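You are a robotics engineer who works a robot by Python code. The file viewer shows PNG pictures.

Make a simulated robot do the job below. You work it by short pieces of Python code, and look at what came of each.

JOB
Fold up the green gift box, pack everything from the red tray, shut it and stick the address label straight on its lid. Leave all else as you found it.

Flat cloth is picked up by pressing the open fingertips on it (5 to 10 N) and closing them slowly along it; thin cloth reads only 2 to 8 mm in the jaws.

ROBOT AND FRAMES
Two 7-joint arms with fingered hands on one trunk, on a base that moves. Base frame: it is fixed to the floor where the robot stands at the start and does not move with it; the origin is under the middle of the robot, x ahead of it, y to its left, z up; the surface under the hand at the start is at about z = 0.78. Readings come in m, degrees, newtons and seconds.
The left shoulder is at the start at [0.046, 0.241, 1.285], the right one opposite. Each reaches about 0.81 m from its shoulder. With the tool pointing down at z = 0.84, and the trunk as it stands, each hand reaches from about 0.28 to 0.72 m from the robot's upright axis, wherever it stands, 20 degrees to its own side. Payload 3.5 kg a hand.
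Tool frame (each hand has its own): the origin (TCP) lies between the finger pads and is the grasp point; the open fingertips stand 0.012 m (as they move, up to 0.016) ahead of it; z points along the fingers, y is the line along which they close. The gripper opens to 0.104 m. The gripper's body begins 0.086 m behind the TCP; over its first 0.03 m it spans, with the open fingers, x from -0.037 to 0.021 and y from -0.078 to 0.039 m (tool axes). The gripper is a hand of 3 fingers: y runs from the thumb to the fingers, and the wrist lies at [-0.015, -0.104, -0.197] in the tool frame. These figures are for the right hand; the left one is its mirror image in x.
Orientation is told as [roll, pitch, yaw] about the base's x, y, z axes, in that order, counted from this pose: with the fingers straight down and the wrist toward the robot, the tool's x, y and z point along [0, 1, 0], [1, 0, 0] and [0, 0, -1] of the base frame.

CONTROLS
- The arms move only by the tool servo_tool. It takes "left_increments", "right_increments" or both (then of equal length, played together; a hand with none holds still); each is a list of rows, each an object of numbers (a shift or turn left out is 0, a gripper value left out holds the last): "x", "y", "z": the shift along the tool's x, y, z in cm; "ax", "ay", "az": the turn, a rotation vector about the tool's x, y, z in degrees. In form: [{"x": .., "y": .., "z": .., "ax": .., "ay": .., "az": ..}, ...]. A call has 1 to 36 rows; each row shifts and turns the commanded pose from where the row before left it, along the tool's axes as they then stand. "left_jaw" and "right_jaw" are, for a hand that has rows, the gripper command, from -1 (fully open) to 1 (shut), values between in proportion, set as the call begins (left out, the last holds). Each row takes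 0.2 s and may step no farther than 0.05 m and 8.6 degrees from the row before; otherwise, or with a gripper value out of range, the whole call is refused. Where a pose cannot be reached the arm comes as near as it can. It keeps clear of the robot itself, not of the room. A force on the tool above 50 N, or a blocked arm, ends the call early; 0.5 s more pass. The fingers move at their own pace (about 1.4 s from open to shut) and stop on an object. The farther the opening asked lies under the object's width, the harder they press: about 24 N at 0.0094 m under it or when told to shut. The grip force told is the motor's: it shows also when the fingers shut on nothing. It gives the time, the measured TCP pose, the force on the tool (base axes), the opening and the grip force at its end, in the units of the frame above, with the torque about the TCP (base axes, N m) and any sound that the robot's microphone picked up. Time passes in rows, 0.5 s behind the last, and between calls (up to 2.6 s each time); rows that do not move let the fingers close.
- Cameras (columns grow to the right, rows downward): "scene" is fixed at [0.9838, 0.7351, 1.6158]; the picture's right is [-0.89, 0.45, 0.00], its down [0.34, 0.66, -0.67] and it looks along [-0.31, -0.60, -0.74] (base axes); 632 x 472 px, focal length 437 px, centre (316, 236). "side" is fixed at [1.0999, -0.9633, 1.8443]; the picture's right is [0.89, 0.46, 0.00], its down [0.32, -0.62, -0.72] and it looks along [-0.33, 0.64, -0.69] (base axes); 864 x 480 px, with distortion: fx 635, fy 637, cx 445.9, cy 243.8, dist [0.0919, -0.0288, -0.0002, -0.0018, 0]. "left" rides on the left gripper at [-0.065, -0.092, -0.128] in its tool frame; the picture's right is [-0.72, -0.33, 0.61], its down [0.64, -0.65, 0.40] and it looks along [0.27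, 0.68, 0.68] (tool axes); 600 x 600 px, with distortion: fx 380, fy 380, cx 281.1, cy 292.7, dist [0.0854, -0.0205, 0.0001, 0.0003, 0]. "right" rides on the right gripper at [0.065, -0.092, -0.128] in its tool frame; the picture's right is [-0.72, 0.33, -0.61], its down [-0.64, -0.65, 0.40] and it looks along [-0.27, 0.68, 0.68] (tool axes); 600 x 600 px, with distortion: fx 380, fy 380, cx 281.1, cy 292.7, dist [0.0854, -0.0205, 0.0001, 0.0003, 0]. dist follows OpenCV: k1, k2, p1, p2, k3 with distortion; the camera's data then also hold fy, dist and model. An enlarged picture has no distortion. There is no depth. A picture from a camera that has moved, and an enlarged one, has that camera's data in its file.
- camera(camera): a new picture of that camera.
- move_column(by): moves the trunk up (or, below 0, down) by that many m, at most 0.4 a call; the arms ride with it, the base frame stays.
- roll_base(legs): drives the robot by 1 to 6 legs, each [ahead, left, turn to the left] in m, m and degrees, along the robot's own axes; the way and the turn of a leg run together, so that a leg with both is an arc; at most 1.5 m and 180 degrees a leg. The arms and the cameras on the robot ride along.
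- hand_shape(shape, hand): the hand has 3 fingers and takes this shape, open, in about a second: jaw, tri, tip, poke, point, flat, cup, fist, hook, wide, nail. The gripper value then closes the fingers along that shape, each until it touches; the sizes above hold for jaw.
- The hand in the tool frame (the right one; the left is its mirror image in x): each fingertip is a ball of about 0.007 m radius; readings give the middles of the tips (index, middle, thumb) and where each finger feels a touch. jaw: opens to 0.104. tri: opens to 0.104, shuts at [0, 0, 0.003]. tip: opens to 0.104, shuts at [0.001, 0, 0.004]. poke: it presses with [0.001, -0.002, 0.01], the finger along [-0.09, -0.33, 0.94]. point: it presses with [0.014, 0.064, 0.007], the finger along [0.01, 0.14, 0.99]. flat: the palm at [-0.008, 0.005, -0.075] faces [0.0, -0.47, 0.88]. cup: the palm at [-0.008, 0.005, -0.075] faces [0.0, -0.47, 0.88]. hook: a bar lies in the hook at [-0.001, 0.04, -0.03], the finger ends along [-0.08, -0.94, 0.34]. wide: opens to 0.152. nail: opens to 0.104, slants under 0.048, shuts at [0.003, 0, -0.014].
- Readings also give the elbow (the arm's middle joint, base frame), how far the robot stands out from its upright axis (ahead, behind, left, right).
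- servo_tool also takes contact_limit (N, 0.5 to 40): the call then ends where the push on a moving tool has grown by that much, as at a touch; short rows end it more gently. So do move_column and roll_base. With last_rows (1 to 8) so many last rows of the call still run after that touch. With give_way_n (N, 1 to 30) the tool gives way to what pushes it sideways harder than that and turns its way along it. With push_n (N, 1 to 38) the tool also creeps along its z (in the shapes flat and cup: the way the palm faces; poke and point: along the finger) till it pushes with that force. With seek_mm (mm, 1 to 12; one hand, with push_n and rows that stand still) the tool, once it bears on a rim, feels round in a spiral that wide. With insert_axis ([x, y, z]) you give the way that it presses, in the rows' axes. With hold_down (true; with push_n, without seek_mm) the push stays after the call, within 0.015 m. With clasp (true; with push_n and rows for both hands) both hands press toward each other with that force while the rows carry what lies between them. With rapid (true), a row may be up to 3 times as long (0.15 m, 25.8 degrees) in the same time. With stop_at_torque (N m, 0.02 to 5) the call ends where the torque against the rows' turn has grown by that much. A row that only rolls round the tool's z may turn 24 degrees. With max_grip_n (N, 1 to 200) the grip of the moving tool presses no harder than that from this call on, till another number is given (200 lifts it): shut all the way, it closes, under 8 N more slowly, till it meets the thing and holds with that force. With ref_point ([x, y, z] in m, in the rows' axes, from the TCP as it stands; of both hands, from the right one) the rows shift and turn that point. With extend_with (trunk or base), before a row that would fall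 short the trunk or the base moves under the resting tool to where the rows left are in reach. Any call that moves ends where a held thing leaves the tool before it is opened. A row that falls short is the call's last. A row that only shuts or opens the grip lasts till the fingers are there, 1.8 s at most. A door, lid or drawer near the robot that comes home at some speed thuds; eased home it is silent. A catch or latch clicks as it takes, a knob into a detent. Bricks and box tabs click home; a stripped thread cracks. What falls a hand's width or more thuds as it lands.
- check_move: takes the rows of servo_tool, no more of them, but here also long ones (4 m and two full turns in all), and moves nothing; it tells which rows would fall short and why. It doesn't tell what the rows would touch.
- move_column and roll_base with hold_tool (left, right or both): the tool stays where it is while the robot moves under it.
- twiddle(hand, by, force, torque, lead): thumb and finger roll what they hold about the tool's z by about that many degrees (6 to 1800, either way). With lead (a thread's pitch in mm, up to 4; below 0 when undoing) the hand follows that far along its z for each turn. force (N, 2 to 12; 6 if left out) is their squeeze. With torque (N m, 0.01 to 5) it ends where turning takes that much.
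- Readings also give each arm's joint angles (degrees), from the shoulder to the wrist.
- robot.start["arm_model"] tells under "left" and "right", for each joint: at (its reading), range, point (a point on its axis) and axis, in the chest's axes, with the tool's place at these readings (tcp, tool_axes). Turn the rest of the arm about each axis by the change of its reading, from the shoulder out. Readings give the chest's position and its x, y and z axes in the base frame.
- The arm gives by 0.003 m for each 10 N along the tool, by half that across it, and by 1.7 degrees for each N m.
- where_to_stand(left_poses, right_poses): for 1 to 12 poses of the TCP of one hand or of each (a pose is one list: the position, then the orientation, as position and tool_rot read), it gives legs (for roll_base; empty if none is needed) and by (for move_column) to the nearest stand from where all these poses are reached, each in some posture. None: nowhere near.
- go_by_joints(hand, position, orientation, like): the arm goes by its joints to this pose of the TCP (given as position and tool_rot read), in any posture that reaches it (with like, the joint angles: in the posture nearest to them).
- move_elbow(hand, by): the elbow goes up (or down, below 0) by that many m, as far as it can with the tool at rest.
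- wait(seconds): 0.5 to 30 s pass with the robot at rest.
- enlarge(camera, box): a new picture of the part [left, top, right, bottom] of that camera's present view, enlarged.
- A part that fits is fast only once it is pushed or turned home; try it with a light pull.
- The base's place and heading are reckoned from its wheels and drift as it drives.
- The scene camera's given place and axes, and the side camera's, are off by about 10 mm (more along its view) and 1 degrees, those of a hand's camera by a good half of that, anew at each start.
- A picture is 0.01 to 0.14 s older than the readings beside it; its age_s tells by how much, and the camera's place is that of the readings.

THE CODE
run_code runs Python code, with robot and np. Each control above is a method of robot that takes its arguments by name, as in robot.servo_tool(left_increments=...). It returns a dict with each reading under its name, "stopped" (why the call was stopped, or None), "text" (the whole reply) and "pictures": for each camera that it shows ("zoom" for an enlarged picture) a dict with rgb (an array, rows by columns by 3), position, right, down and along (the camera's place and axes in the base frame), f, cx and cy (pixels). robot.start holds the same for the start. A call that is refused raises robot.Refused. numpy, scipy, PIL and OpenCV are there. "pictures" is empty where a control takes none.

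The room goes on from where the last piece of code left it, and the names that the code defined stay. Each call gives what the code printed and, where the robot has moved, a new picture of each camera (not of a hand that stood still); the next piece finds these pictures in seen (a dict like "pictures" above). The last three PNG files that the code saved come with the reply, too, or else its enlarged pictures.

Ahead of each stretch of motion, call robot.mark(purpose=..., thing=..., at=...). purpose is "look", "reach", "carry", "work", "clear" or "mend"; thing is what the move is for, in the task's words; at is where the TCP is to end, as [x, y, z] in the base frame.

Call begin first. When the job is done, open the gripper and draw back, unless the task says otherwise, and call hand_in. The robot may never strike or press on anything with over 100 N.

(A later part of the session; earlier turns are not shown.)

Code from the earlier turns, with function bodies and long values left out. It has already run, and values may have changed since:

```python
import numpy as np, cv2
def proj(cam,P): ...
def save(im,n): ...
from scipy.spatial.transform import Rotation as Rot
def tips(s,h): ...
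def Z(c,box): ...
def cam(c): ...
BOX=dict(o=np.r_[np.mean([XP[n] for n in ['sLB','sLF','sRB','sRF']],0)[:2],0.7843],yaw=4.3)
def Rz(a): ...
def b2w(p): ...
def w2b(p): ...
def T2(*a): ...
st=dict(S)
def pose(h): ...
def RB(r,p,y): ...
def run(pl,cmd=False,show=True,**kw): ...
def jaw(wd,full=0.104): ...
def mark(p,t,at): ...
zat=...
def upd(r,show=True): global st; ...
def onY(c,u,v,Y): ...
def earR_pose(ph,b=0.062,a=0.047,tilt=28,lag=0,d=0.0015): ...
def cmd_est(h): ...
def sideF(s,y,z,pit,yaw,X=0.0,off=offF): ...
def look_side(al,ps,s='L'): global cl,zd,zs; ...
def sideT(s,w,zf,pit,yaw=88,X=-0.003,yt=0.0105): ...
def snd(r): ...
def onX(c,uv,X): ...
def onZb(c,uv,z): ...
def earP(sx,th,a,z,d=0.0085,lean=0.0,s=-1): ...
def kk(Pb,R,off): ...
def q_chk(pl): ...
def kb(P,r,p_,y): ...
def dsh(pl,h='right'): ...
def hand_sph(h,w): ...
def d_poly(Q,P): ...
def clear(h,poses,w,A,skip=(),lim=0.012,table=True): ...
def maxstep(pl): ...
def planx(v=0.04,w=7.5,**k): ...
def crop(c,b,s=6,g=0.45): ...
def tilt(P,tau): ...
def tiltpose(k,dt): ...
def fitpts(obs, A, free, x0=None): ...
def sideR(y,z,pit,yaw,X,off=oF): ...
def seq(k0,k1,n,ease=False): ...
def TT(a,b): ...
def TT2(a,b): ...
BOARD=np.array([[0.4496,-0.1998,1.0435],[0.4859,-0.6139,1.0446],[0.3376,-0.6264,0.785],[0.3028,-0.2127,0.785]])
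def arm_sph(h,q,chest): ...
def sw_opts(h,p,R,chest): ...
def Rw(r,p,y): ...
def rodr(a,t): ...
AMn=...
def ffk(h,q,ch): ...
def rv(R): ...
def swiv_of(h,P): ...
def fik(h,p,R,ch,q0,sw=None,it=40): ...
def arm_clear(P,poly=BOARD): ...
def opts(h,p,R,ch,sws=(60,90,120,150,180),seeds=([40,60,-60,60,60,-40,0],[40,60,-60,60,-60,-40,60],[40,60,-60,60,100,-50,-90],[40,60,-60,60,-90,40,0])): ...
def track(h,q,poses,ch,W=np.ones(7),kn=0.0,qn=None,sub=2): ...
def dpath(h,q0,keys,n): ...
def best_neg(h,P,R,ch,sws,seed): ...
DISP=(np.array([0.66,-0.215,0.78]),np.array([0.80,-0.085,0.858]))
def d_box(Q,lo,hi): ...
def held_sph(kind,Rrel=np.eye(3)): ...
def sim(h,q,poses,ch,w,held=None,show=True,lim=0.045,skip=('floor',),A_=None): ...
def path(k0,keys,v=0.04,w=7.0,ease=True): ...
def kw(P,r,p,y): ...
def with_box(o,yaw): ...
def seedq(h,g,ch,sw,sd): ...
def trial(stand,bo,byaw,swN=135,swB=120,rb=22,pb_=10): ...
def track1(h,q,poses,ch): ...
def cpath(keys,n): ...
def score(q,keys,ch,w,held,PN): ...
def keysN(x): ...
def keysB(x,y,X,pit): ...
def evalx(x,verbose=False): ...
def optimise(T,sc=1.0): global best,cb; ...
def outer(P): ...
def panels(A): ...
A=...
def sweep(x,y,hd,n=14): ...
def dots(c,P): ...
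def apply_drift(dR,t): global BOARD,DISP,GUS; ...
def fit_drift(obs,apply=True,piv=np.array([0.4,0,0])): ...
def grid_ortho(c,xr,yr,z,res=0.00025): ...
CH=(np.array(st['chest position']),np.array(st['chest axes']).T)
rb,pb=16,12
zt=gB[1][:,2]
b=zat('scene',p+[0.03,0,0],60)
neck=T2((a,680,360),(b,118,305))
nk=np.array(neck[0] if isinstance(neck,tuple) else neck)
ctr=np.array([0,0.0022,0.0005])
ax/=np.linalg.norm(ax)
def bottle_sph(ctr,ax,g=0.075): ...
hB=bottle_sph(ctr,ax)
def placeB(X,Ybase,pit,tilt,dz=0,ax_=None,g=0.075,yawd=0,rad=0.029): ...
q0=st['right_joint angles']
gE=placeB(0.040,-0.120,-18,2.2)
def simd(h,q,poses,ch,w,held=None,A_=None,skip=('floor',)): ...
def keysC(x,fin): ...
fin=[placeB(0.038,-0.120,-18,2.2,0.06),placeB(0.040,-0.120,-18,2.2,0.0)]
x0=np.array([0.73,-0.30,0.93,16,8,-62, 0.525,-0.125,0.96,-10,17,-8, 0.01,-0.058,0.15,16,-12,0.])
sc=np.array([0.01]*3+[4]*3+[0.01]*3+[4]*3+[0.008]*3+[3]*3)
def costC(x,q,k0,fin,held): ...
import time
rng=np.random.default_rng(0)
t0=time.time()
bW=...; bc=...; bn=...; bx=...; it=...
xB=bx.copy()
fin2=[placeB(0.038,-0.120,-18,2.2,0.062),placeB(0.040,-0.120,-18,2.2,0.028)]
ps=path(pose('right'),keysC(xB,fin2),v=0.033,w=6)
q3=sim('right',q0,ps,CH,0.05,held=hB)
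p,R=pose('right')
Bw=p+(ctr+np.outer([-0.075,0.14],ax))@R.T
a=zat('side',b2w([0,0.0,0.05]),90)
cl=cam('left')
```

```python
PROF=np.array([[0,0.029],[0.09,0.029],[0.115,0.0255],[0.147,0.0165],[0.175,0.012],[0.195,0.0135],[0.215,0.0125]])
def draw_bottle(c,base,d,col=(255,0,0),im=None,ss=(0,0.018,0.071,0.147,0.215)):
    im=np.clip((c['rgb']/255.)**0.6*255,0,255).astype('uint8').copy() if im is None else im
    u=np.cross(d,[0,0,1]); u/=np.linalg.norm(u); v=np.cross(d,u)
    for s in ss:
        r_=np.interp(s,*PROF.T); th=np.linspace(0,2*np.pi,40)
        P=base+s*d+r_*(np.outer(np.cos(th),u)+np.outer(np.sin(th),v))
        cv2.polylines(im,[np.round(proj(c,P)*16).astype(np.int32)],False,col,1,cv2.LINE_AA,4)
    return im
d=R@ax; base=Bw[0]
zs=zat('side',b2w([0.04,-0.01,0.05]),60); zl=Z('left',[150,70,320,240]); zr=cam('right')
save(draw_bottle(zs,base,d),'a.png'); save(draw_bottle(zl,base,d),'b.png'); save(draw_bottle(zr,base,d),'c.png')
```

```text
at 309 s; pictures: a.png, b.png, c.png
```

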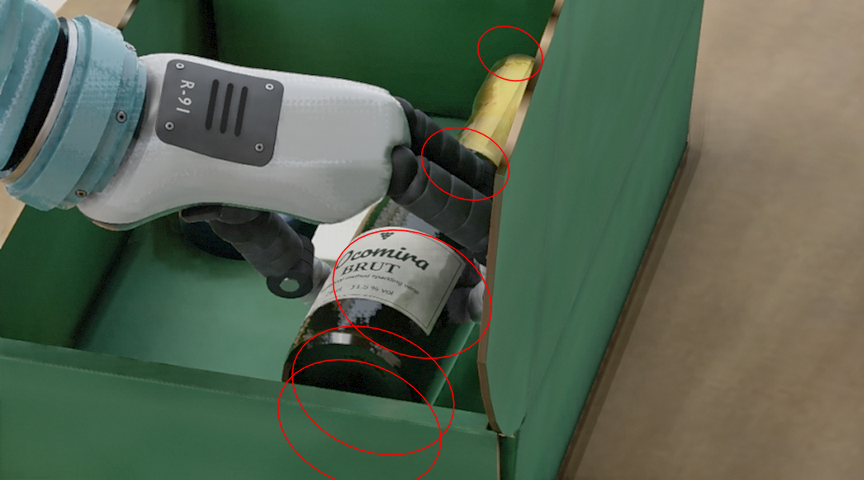

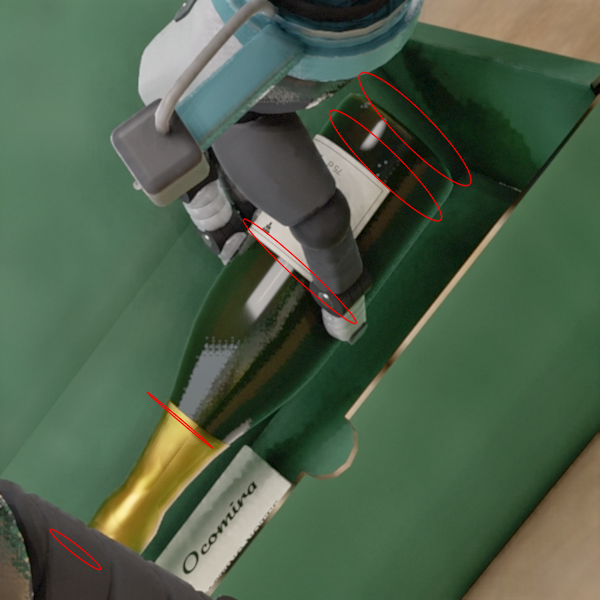

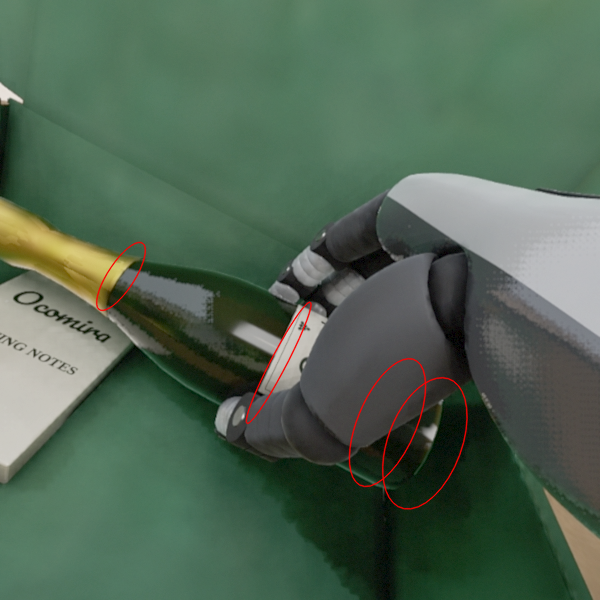

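```python
f1=T2((zl,199,424),(zr,121,284)); b1=T2((zl,404,141),(zs,356,392)); b2_=T2((zl,404,141),(zr,410,437))
print(f1,b1,b2_)
g_=lambda t: np.array(t[0] if isinstance(t,tuple) else t)
print(w2b(g_(f1)),w2b(g_(b1)),w2b(g_(b2_)))
bb=(g_(b1)+g_(b2_))/2; dd=g_(f1)-bb; print(np.linalg.norm(dd)); dd/=np.linalg.norm(dd); print(Rz(-BOX['yaw'])@dd)
PROF=np.array([[0,0.027],[0.08,0.027],[0.105,0.0235],[0.14,0.0125],[0.168,0.0105],[0.19,0.012],[0.208,0.011]])
ss=(0,0.018,0.064,0.14,0.208)
save(draw_bottle(zs,bb,dd,ss=ss),'a.png'); save(draw_bottle(zl,bb,dd,ss=ss),'b.png'); save(draw_bottle(zr,bb,dd,ss=ss),'c.png')
```

```text
[0.44173643 0.21983502 0.83899713] [0.47198889 0.08707381 0.84348992] [0.46915121 0.08561774 0.84303451]
[0.03925124 0.02510341 0.05469713] [ 0.03652078 -0.11103364  0.05918992] [ 0.03341531 -0.11176073  0.05873451]
0.13663435973190755
[ 0.03134785  0.99902098 -0.03121531]
at 309 s; pictures: a.png, b.png, c.png
```

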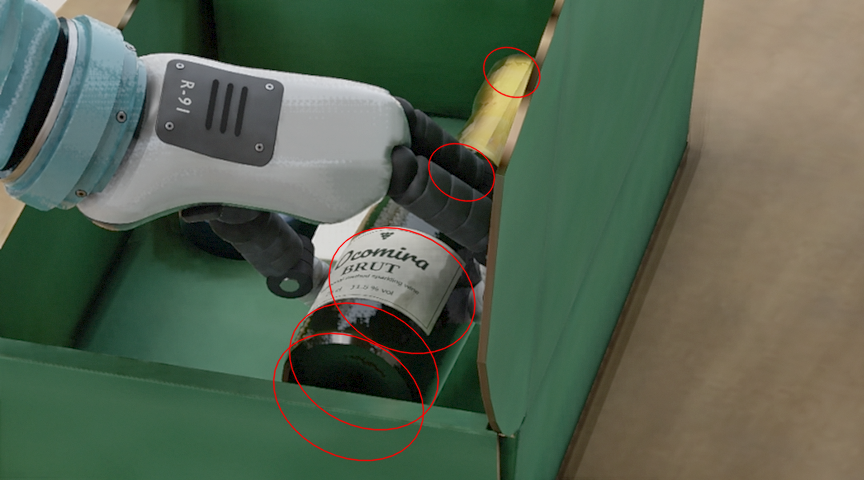

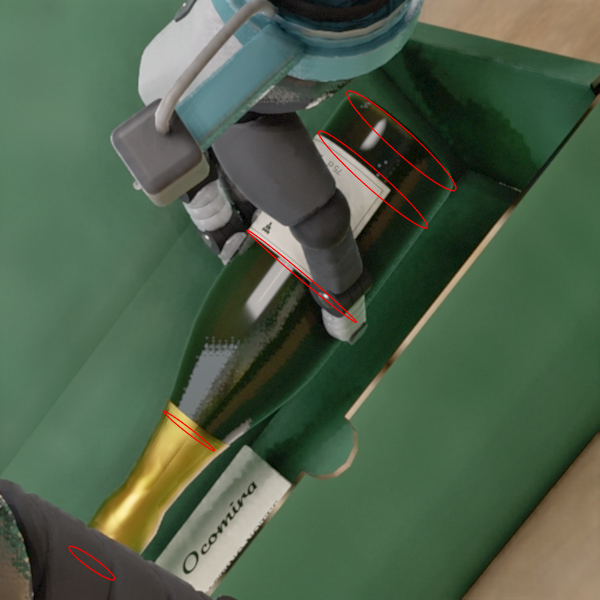

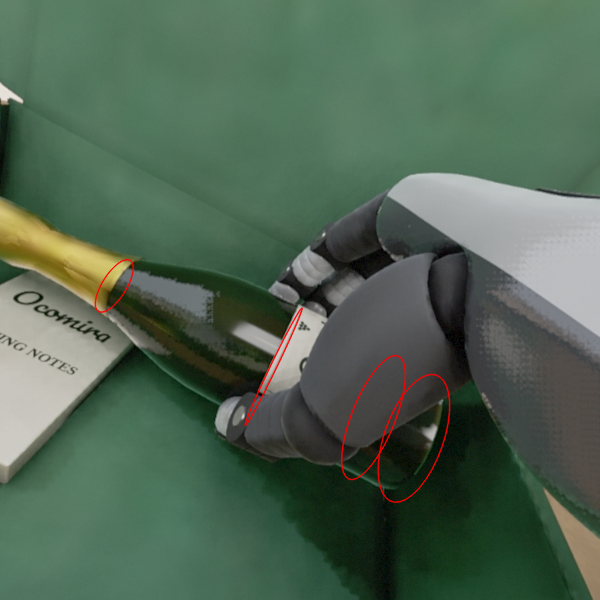

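```python
p,R=pose('right')
ax=dd@R; gs=float((p-bb)@dd); ctr=(bb+gs*dd-p)@R; print(gs,ctr,ax)
def bottle_sph(ctr,ax,g=0.067):
    s=np.array([0.027,0.055,0.085,0.11,0.14,0.17,0.197]); r_=np.array([0.032,0.027,0.027,0.022,0.014,0.012,0.014])
    return ctr+np.outer(s-g,ax),r_
hB=bottle_sph(ctr,ax,gs)
gE=placeB(0.040,-0.118,-18,0.5,dz=-0.002,g=gs,rad=0.027); print(w2b(gE[0]))
ps=seq(pose('right'),gE,8)
q0=st['right_joint angles']
q4=sim('right',q0,ps,CH,0.066,held=hB)
mark('carry','BRUT bottle',gE[0])
r=run({'right':ps},contact_limit=3.5)
print(st.get('right_touch'),st['right_wrist_torque'])
p,R=pose('right'); bb=p+R@(ctr-gs*ax); dd=R@ax; print(w2b(bb),Rz(-BOX['yaw'])@dd)
zl=Z('left',[150,70,320,240]); save(draw_bottle(zl,bb,dd,ss=ss),'b.png')
```

```text
0.06672318621974474 [ 0.00025555 -0.00163757 -0.00056518] [0.92376031 0.0120451  0.38278167]
[ 0.04174918 -0.05127864  0.02550028]
  n 8 q [65, 20, -117, 77, 2, -74, 152] sw 103 | board 48@7upper, f 15@7wrist, b 7@7midP, lid 7@6midP, oL 44@0item, iL 37@0item, oR 4@7wrist, iR 1@7wrist, dR 43@7midP, joint 20@7q7
t 311.0 stopped: None
  left [0.0355, 0.1469, 0.9586] box [-0.3726  0.0525  0.1743] [0.2, -0.1, 1.4] F [-0.1, 0.2, -0.2] w 0.0341 g 0.0 q [18.9, 66.0, -39.5, 137.7, 55.2, -55.7, 3.9]
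  right [0.4633, 0.148, 0.8094] box [ 0.0428 -0.0498  0.0251] [22.7, -18.0, 14.6] F [0.5, -0.6, -1.9] w 0.0433 g 23.7 q [62.5, 20.9, -113.5, 76.3, -0.4, -72.9, 149.7]
   right_touch [[0.0062, 0.0279, 0.0043], [-0.0098, 0.0268, 0.0021], [0.0006, -0.0253, 0.0016]]
   right joints allow a turn about the tool's z of [130.0, -110.0]
[[0.0062, 0.0279, 0.0043], [-0.0098, 0.0268, 0.0021], [0.0006, -0.0253, 0.0016]] [0.02, 0.0, -0.02]
[ 0.04108512 -0.11653632  0.02472244] [-0.00029884  0.99997607  0.006912  ]
at 311 s; pictures: scene, right, side, b.png
```

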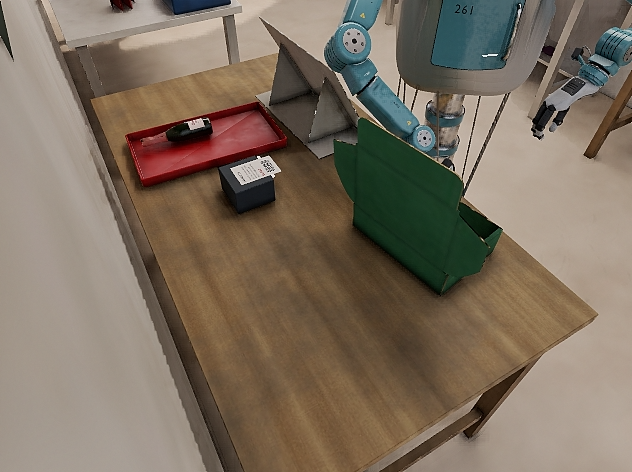

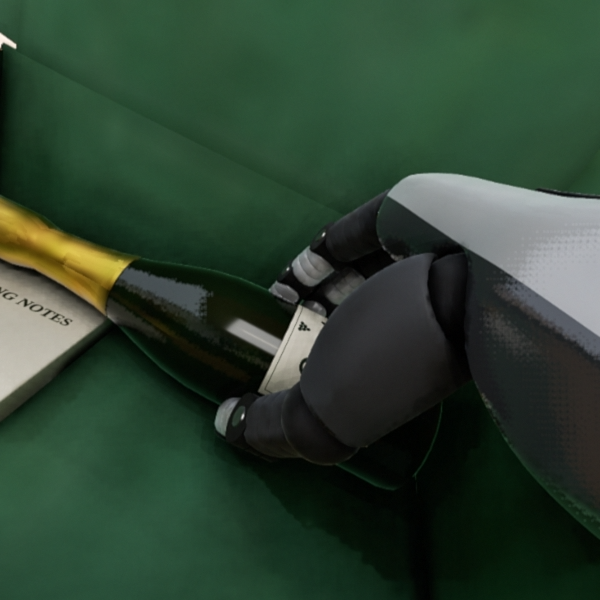

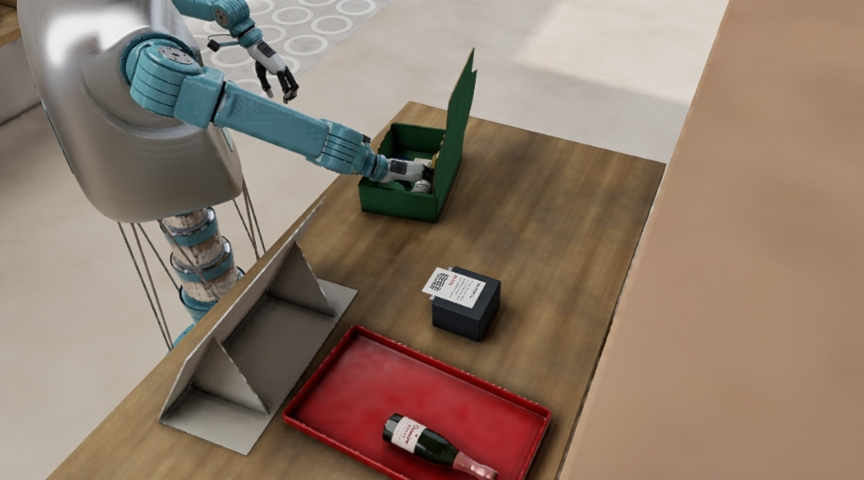

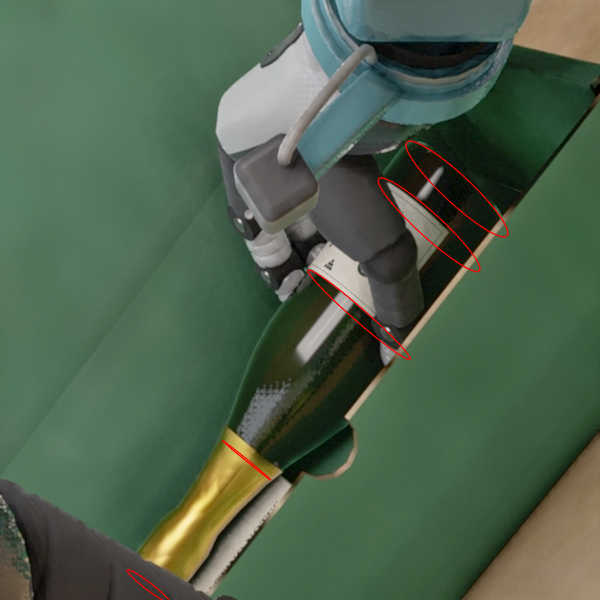

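```python
mark('clear','BRUT bottle',pose('right')[0])
r=upd(robot.servo_tool(right_increments=[{}],right_jaw=jaw(0.066)))
print(st.get('right_touch'))
zl=Z('left',[150,70,320,240]); save(draw_bottle(zl,bb,dd,ss=ss),'c.png')
a=zat('side',[0.83,-0.48,0.81],100); b=zat('scene',[0.83,-0.48,0.81],60)
save(grid_ortho(a,(0.70,0.97),(-0.57,-0.42),0.8115,res=0.0004),'a.png'); save(grid_ortho(b,(0.70,0.97),(-0.57,-0.42),0.8115,res=0.0004),'b.png')
q0=st['right_joint angles']; k0=pose('right')
preR=kw([0.797,-0.470,0.882],rb,pb,-87); gR=kw([0.809,-0.480,0.8125],rb,pb,-90)
def keysRet(x,k0):
    return [(k0[0]-0.04*k0[1][:,2]*[1,0,1],k0[1]),kb(x[12:15],x[15],x[16],x[17]),kw(x[6:9],x[9],x[10],x[11]),kw(x[0:3]+[0.01,-0.04,-0.01],x[3],x[4],x[5]),preR]
ps=path(k0,keysRet(xB,k0),v=0.045,w=7.5)
q1=sim('right',q0,ps,CH,0.066)
q2=sim('right',q1,seq(preR,gR,5),CH,0.076)
```

```text
t 312.1 stopped: None
  left [0.0353, 0.147, 0.9585] box [-0.3727  0.0527  0.1742] [0.2, -0.1, 1.4] F [-0.6, -0.1, -0.1] w 0.0341 g 0.2 q [18.9, 66.0, -39.5, 137.7, 55.1, -55.7, 3.9]
  right [0.4634, 0.148, 0.8086] box [ 0.0429 -0.0498  0.0243] [22.7, -17.9, 14.6] F [-0.1, 0.5, 0.4] w 0.0673 g 0.0 q [62.4, 20.8, -113.5, 76.1, -0.4, -72.8, 149.7]
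   left_mean force [0.03, -0.36, -0.21]
   right_mean force [0.04, -0.35, 0.33]
   right joints allow a turn about the tool's z of [130.0, -110.0]
None
  n 29 q [58, 88, -102, 60, 79, -50, 139] sw 133 | board 45@0upper, f 28@0wrist, b 12@0midP, lid 9@0midP, oR 19@0wrist, iR 17@0wrist, dR 34@10idxP, joint 13@9q6
  n 5 q [45, 69, -103, 31, 100, -42, 126] sw 147 | board 88@4upper, joint 29@4q4
at 312 s; pictures: scene, right, side, c.png, a.png, b.png
```

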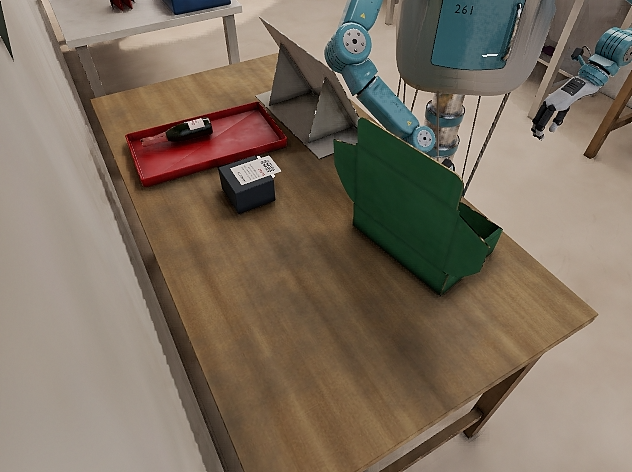

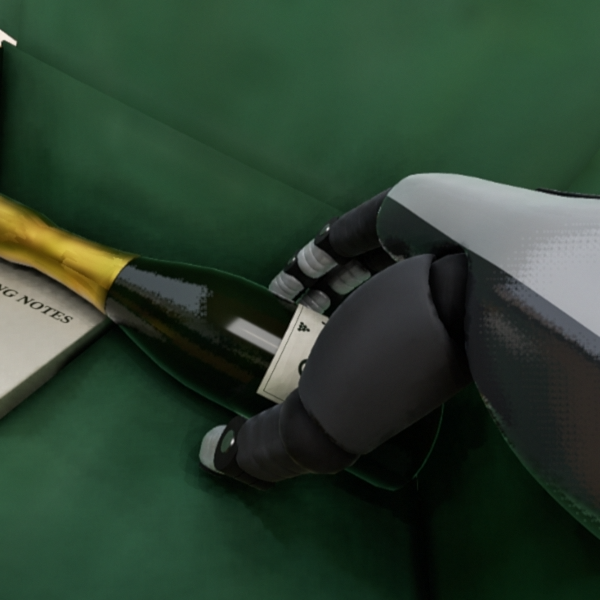

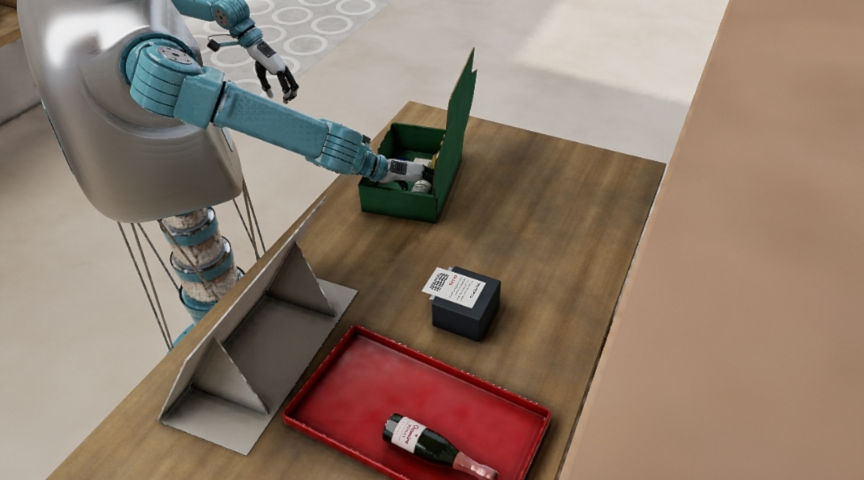

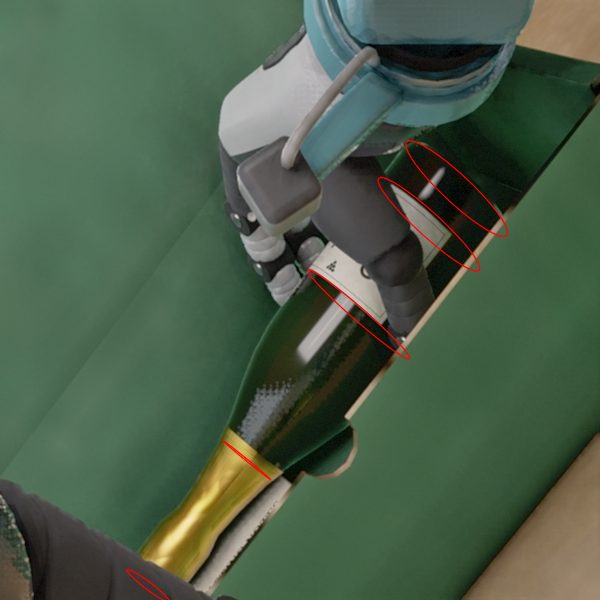

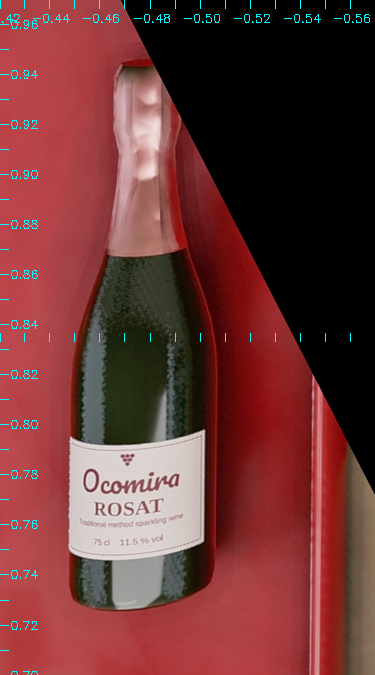

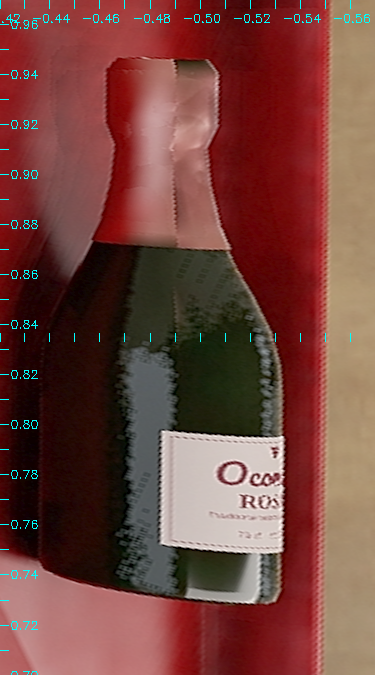

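```python
BRUT_in=(bb.copy(),dd.copy())
def keysRet(x,k0):
    return [(k0[0]+Rz(BOX['yaw'])@np.array([-0.012,0,0.042]),k0[1]),kb(x[12:15],x[15],x[16],x[17]),kw(x[6:9],x[9]+2,x[10]-2,x[11]),kw(x[0:3]+[0.01,-0.04,-0.01],x[3],x[4],x[5]),preR]
ps=path(k0,keysRet(xB,k0),v=0.042,w=7.0)
q1=sim('right',q0,ps,CH,0.066)
mark('reach','ROSAT bottle',gR[0])
r=run({'right':ps})
cr=cam('right')
rb0=np.array([0.737,-0.4795,0.8115]); rd=np.array([1,0.002,0.])
save(draw_bottle(cr,rb0,rd,ss=ss),'a.png')
a=zat('side',b2w([0,0.0,0.05]),90); save(draw_bottle(a,*BRUT_in,ss=ss),'b.png')
```

```text
n 29 q [58, 88, -102, 60, 79, -50, 139] sw 133 | board 45@0upper, f 26@0wrist, b 13@0midP, lid 11@0midP, oR 18@0wrist, iR 16@0wrist, dR 35@10idxP, joint 13@9q6
t 318.4 stopped: None
  left [0.0352, 0.147, 0.9585] box [-0.3728  0.0527  0.1742] [0.2, -0.1, 1.4] F [-0.4, 0.0, 0.2] w 0.0341 g 0.0 q [18.9, 66.0, -39.5, 137.8, 55.2, -55.7, 3.9]
  right [0.7953, -0.4715, 0.8789] box [ 0.2152 -0.7312  0.0946] [16.0, 12.1, -86.7] F [-0.7, 0.0, 0.0] w 0.0663 g 0.0 q [49.9, 87.4, -94.2, 60.4, 78.7, -49.0, 138.6]
   right joints allow a turn about the tool's z of [30.0, -60.0]
at 318 s; pictures: scene, right, side, a.png, b.png
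```

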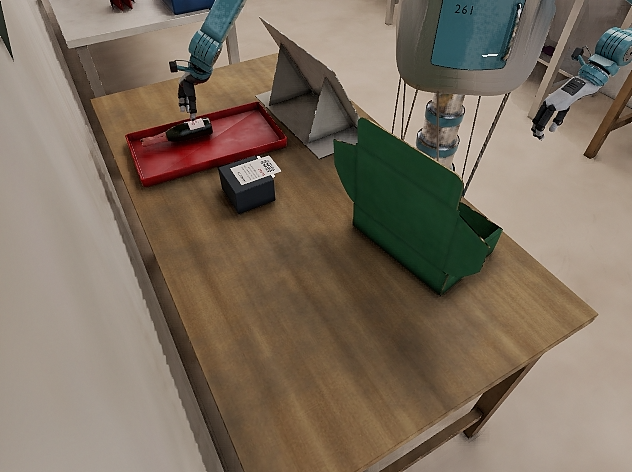

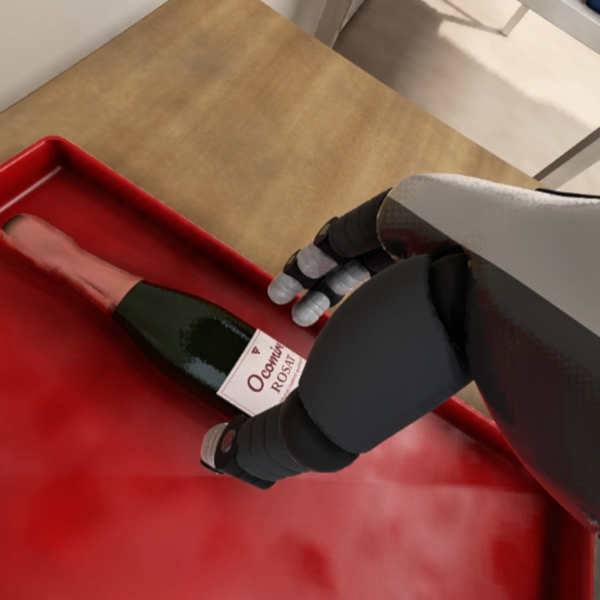

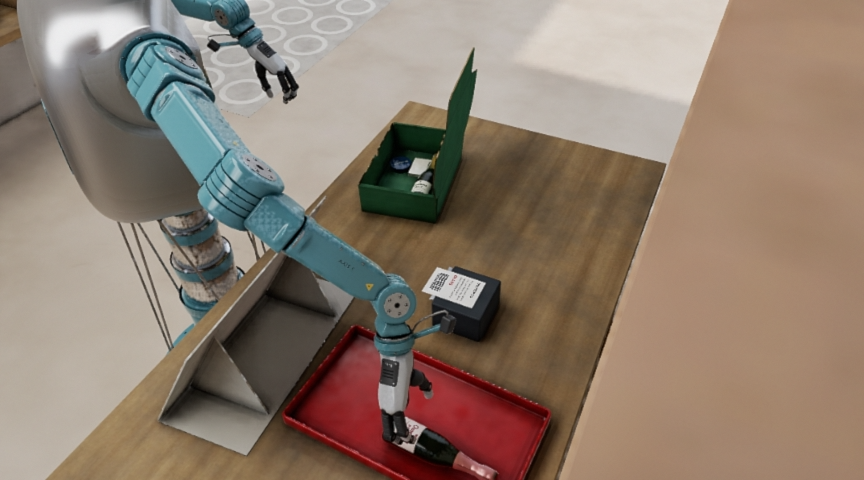

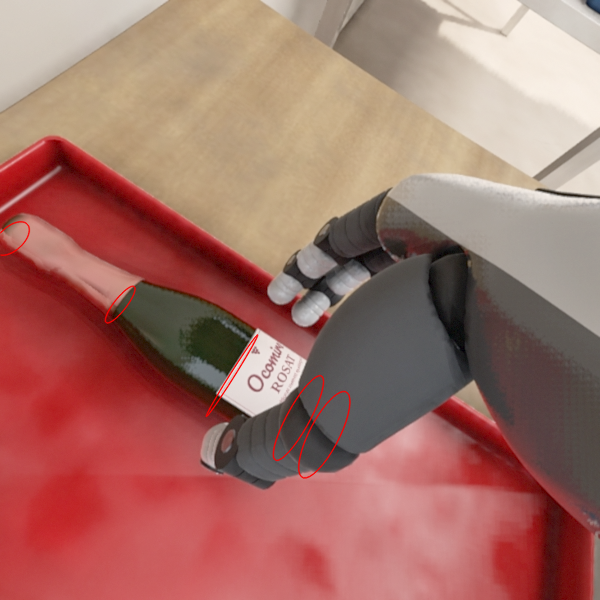

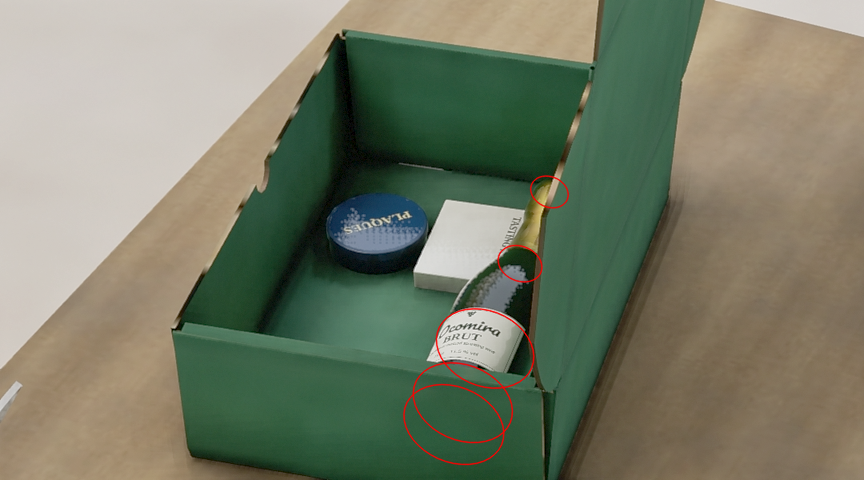

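```python
q0=st['right_joint angles']
gR=kw([0.809,-0.4812,0.8122],rb,pb,-90)
ab=(gR[0]-0.04*np.array([0.15,zt[1],zt[2]]),gR[1])
ps=path(pose('right'),[ab,gR],v=0.012,w=3)
q1=sim('right',q0,ps,CH,0.076); ck=q_chk({'right':ps}); print(len(ps),ck)
if ck.startswith('every'):
    mark('reach','ROSAT bottle',gR[0])
    r=run({'right':ps},right_jaw=jaw(0.075))
    T=tips(st,'right'); print(T.round(4),st.get('right_touch'))
    if not st.get('right_touch') and np.linalg.norm(st['right_contact_force'])<2.5:
        r=upd(robot.servo_tool(right_increments=[{}]*2,right_jaw=1))
        print(st.get('right_touch'),st['right_fingertips'],st['right_wrist_torque'])
    a=zat('side',[0.82,-0.48,0.82],90); save(a['rgb'],'a.png')
```

```text
n 7 q [41, 69, -95, 30, 96, -43, 125] sw 142 | board 85@6upper, joint 28@6q4
7 every row is in reach
t 320.4 stopped: None
  left [0.0353, 0.147, 0.9586] box [-0.3727  0.0527  0.1743] [0.2, -0.1, 1.4] F [0.1, 0.8, -0.4] w 0.0341 g 0.0 q [18.9, 66.0, -39.5, 137.8, 55.2, -55.7, 3.9]
  right [0.8106, -0.481, 0.8137] box [ 0.2278 -0.7441  0.0294] [15.7, 12.0, -90.3] F [-0.6, 0.0, 0.3] w 0.0758 g 0.0 q [41.0, 68.4, -93.1, 28.5, 95.7, -44.5, 124.2]
   right joints allow a turn about the tool's z of [0.0, -50.0]
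[[ 0.8181 -0.5233  0.802 ]
 [ 0.8002 -0.524   0.7981]
 [ 0.8119 -0.4362  0.8199]] None
t 322.8 stopped: None
  left [0.0354, 0.147, 0.9586] box [-0.3726  0.0526  0.1743] [0.2, -0.1, 1.4] F [-0.1, 0.2, -0.1] w 0.0341 g 0.1 q [18.9, 66.0, -39.5, 137.8, 55.2, -55.7, 3.9]
  right [0.8109, -0.4809, 0.8135] box [ 0.2281 -0.7441  0.0292] [15.7, 12.0, -90.3] F [0.6, -0.3, 0.0] w 0.0457 g 24.4 q [41.0, 68.3, -93.1, 28.4, 95.7, -44.5, 124.2]
   left_mean force [0.17, 0.03, -0.13]
   right_mean force [0.27, -0.02, -0.07]
   right_touch [[0.0045, 0.0308, 0.005], [-0.0103, 0.0306, 0.0015], [0.0008, -0.0222, 0.0022]]
   right joints allow a turn about the tool's z of [0.0, -50.0]
[[0.0045, 0.0308, 0.005], [-0.0103, 0.0306, 0.0015], [0.0008, -0.0222, 0.0022]] [[0.0067, 0.0343, 0.0044], [-0.0112, 0.0339, 0.0034], [0.0002, -0.0271, 0.0036]] [0.0, -0.02, -0.01]
at 323 s; pictures: scene, right, side, a.png
```

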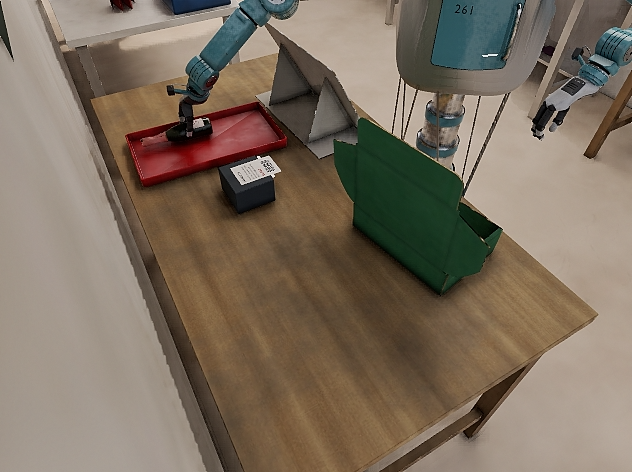

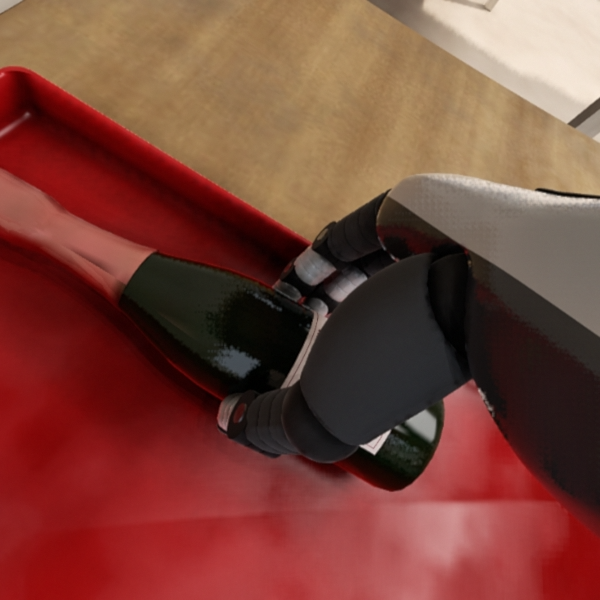

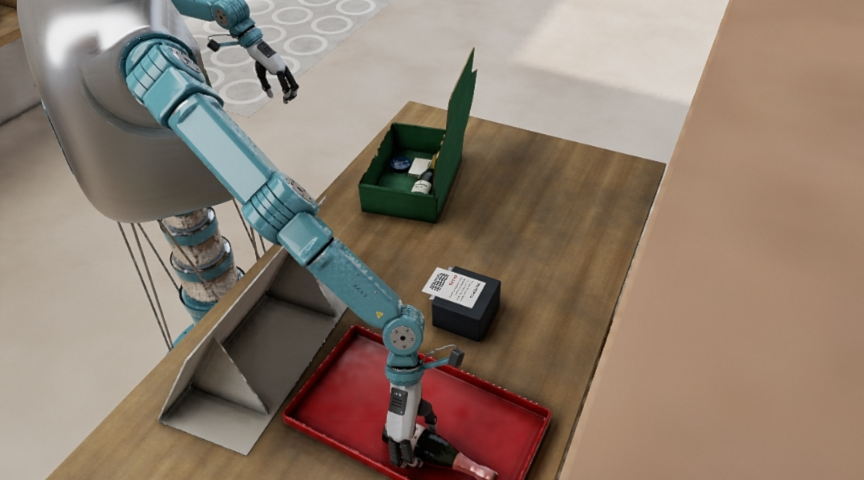

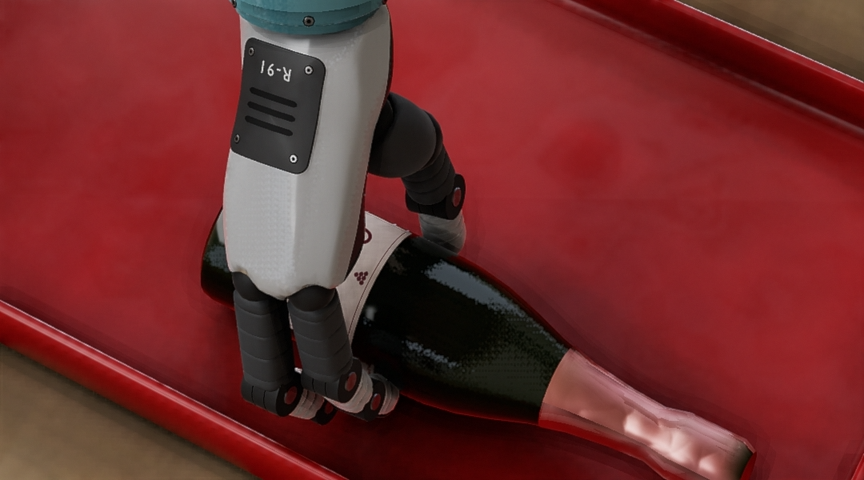

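```python
p,R=pose('right'); k0=(p,R); q0=st['right_joint angles']
ax=np.array([1,0,0.])@R; gs=0.073; ctr=np.array([0,0.004,0.0]); ctr[2]=((np.array([p[0],p[1],0.8115])-p)@R)[2]; print(ax,ctr)
hB=bottle_sph(ctr,ax,gs)
BRs=np.array([BRUT_in[0]+s*BRUT_in[1] for s in np.linspace(0.0,0.09,7)])
def finchk(k,w):
    Hs,r_,nm=hand_sph('right',w); Q=k[0]+Hs@k[1].T; D=np.linalg.norm(Q[:,None]-BRs[None],axis=2).min(1)-r_-0.027; j=D.argmin()
    PN=panels(A); out={'brut':(round(D[j]*1000),nm[j])}
    for kk_ in('f','iR'):
        d=d_poly(w2b(Q),PN[kk_])-r_-0.0015; j=d.argmin(); out[kk_]=(round(d[j]*1000),nm[j])
    return out
for X in(-0.036,-0.040,-0.044):
    for pit in(0,6,12):
        k=placeB(X,-0.118,pit,1.7,g=gs,rad=0.027); print(X,pit,finchk(k,0.064))
```

```text
[ 0.96238397 -0.00512155  0.27164474] [0.         0.004      0.00188331]
-0.036 0 {'brut': (4, 'mid'), 'f': (1, 'thP'), 'iR': (37, 'palm')}
-0.036 6 {'brut': (1, 'mid'), 'f': (5, 'thP'), 'iR': (36, 'palm')}
-0.036 12 {'brut': (-3, 'mid'), 'f': (9, 'thP'), 'iR': (35, 'palm')}
-0.04 0 {'brut': (8, 'mid'), 'f': (-3, 'thP'), 'iR': (37, 'palm')}
-0.04 6 {'brut': (4, 'mid'), 'f': (1, 'thP'), 'iR': (36, 'palm')}
-0.04 12 {'brut': (0, 'midP'), 'f': (5, 'thP'), 'iR': (35, 'palm')}
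-0.044 0 {'brut': (11, 'mid'), 'f': (-7, 'thP'), 'iR': (37, 'palm')}
-0.044 6 {'brut': (8, 'mid'), 'f': (-3, 'thP'), 'iR': (36, 'palm')}
-0.044 12 {'brut': (2, 'midP'), 'f': (1, 'thP'), 'iR': (35, 'palm')}
at 323 s; pictures: none, as the robot has not moved
```

```python
finR=[placeB(-0.036,-0.118,5,2.5,0.065,g=gs,rad=0.027),placeB(-0.037,-0.118,5,2.0,0.0,g=gs,rad=0.027)]
upR=kw([0.803,-0.474,0.872],rb,pb,-89)
qU=track('right',q0,seq(k0,upR,4),CH)[-1][0]
x0=np.array([0.735,-0.32,0.94,12,5,-62, 0.516,-0.115,0.968,-8,20,-14, -0.025,-0.055,0.145,15,5,-5.])
def costC(x,q,k0,fin,held):
    ps=path(k0,keysC(x,fin),v=0.045,w=8,ease=False); W=simd('right',q,ps,CH,0.05,held)
    c=len(ps)*0.3+max(0,0.05-W['board'])*400+max(0,0.028-W['dR'])*600+max(0,0.035-W['disp'])*600+max(0,14-W['joint'])*1+W['err']*2000+max(0,0.014-W['oR'])*900+max(0,0.02-W['lid'])*900+max(0,0.006-W['f'])*900
    c+=0.02*np.sum(((x-x0)/sc)**2)
    return c,W,len(ps)
t0=time.time(); bx=x0.copy(); bc,bW,bn=costC(bx,qU,upR,finR,hB); it=0
print(bc,{k:np.round(v,3) for k,v in bW.items()})
while time.time()-t0<50:
    it+=1; x=bx+sc*rng.normal(size=18)*(rng.random(18)<0.35)
    c,W,n=costC(x,qU,upR,finR,hB)
    if c<bc: bx,bc,bW,bn=x,c,W,n
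print(it,bc,bn,bx.round(3).tolist()); print({k:np.round(v,3).tolist() for k,v in bW.items()})
```

```text
16.74289604989858 {'board': np.float64(0.024), 'f': np.float64(0.009), 'b': np.float64(0.066), 'lid': np.float64(0.046), 'tuck': np.float64(0.074), 'oL': np.float64(0.05), 'iL': np.float64(0.043), 'dL': np.float64(0.118), 'oR': np.float64(0.019), 'iR': np.float64(0.012), 'dR': np.float64(0.029), 'disp': np.float64(0.052), 'joint': np.float64(17.306), 'err': np.float64(0.0), 'sw': np.float64(81.528), 'q': array([ 58.418,  24.199, -95.946,  87.997,  18.826, -73.795, 132.897])}
267 8.01783922715095 22 [0.758, -0.316, 0.942, 4.471, 0.956, -68.831, 0.504, -0.115, 0.97, -16.556, 29.99, -30.413, -0.039, -0.032, 0.142, 14.631, -3.388, -10.663]
{'board': 0.05, 'f': 0.009, 'b': 0.065, 'lid': 0.047, 'tuck': 0.08, 'oL': 0.05, 'iL': 0.043, 'dL': 0.112, 'oR': 0.019, 'iR': 0.012, 'dR': 0.033, 'disp': 0.038, 'joint': 14.276, 'err': 0.0, 'sw': 89.912, 'q': [64.444, 23.197, -104.605, 88.0, 22.901, -71.649, 138.798]}
at 323 s; pictures: none, as the robot has not moved
```

```python
def costC(x,q,k0,fin,held):
    ps=path(k0,keysC(x,fin),v=0.045,w=8,ease=False); W=simd('right',q,ps,CH,0.05,held)
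    tl=max(abs(np.degrees(np.arcsin((R_@ax)[2]))) for _,R_ in ps); W['tilt']=tl
    c=len(ps)*0.3+max(0,0.038-W['board'])*500+max(0,0.028-W['dR'])*600+max(0,0.035-W['disp'])*600+max(0,14-W['joint'])*1+W['err']*2000+max(0,0.014-W['oR'])*900+max(0,0.02-W['lid'])*900+max(0,0.006-W['f'])*900
    c+=0.02*np.sum(((x-x0)/sc)**2)+0.12*tl
    return c,W,len(ps)
t0=time.time(); bx=(bx+x0)/2; bc,bW,bn=costC(bx,qU,upR,finR,hB); it=0
while time.time()-t0<55:
    it+=1; x=bx+sc*rng.normal(size=18)*(rng.random(18)<0.35)
    c,W,n=costC(x,qU,upR,finR,hB)
    if c<bc: bx,bc,bW,bn=x,c,W,n
print(it,bc,bn,bx.round(3).tolist()); print({k:np.round(v,3).tolist() for k,v in bW.items()})
```

```text
284 8.33299624023033 21 [0.752, -0.301, 0.924, 12.154, 4.254, -63.626, 0.503, -0.135, 0.959, 5.073, 29.213, -21.474, -0.032, -0.038, 0.152, 16.773, 4.217, -8.796]
{'board': 0.039, 'f': 0.009, 'b': 0.074, 'lid': 0.048, 'tuck': 0.093, 'oL': 0.05, 'iL': 0.043, 'dL': 0.111, 'oR': 0.019, 'iR': 0.012, 'dR': 0.03, 'disp': 0.047, 'joint': 15.382, 'err': 0.0, 'sw': 86.553, 'q': [62.055, 23.699, -101.158, 87.999, 21.29, -72.557, 136.444], 'tilt': 9.746}
at 323 s; pictures: none, as the robot has not moved
```

```python
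xR=bx.copy()
fin2=[placeB(-0.036,-0.116,5,2.5,0.075,g=gs,rad=0.027),placeB(-0.037,-0.117,5,2.5,0.04,g=gs,rad=0.027)]
ps=path(k0,[kw([0.809,-0.479,0.838],rb,pb,-90),upR]+keysC(xR,fin2),v=0.033,w=6)
q3=sim('right',q0,ps,CH,0.05,held=hB); print(len(ps))
if len(ps)<=36:
    ck=q_chk({'right':ps}); print(ck)
    if ck.startswith('every'):
        mark('carry','ROSAT bottle',finR[1][0])
        r=run({'right':ps})
        print(st.get('right_touch'),st['right_elbow'])
        p,R=pose('right'); bb=p+R@(ctr-gs*ax); dd=R@ax; print(w2b(bb),Rz(-BOX['yaw'])@dd)
        zs=zat('side',b2w([-0.02,-0.01,0.05]),65); zl=Z('left',[170,90,340,260]); zr=cam('right')
        save(draw_bottle(zs,bb,dd,ss=ss),'a.png'); save(draw_bottle(zl,bb,dd,ss=ss),'b.png'); save(draw_bottle(zr,bb,dd,ss=ss),'c.png')
```

```text
n 30 q [65, 26, -99, 95, 24, -77, 135] sw 85 | board 54@29upper, f 19@29th, iL 42@29item, oR 20@29item, iR 13@29item, dR 28@16item, joint 16@17q4
30
every row is in reach
t 329.1 stopped: None
  left [0.0355, 0.1474, 0.9587] box [-0.3724  0.053   0.1744] [0.2, -0.1, 1.4] F [0.4, 0.8, 0.0] w 0.0341 g 0.0 q [18.8, 66.0, -39.6, 137.6, 55.1, -55.6, 3.9]
  right [0.3777, 0.1324, 0.8545] box [-0.044  -0.0443  0.0702] [18.3, 4.8, 13.9] F [0.4, 0.0, -4.2] w 0.0449 g 24.2 q [65.3, 25.7, -100.0, 94.8, 23.5, -77.2, 136.3]
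   right_touch [[0.0044, 0.0309, 0.0047], [-0.0116, 0.0296, 0.002], [0.0001, -0.0228, 0.0026]]
   right joints allow a turn about the tool's z of [120.0, -360.0]
[[0.0044, 0.0309, 0.0047], [-0.0116, 0.0296, 0.002], [0.0001, -0.0228, 0.0026]] [0.4671, -0.1718, 1.1456]
[-0.04018835 -0.11660507  0.06483148] [0.00009865 0.99900723 0.04454815]
at 329 s; pictures: scene, right, side, a.png, b.png, c.png
```

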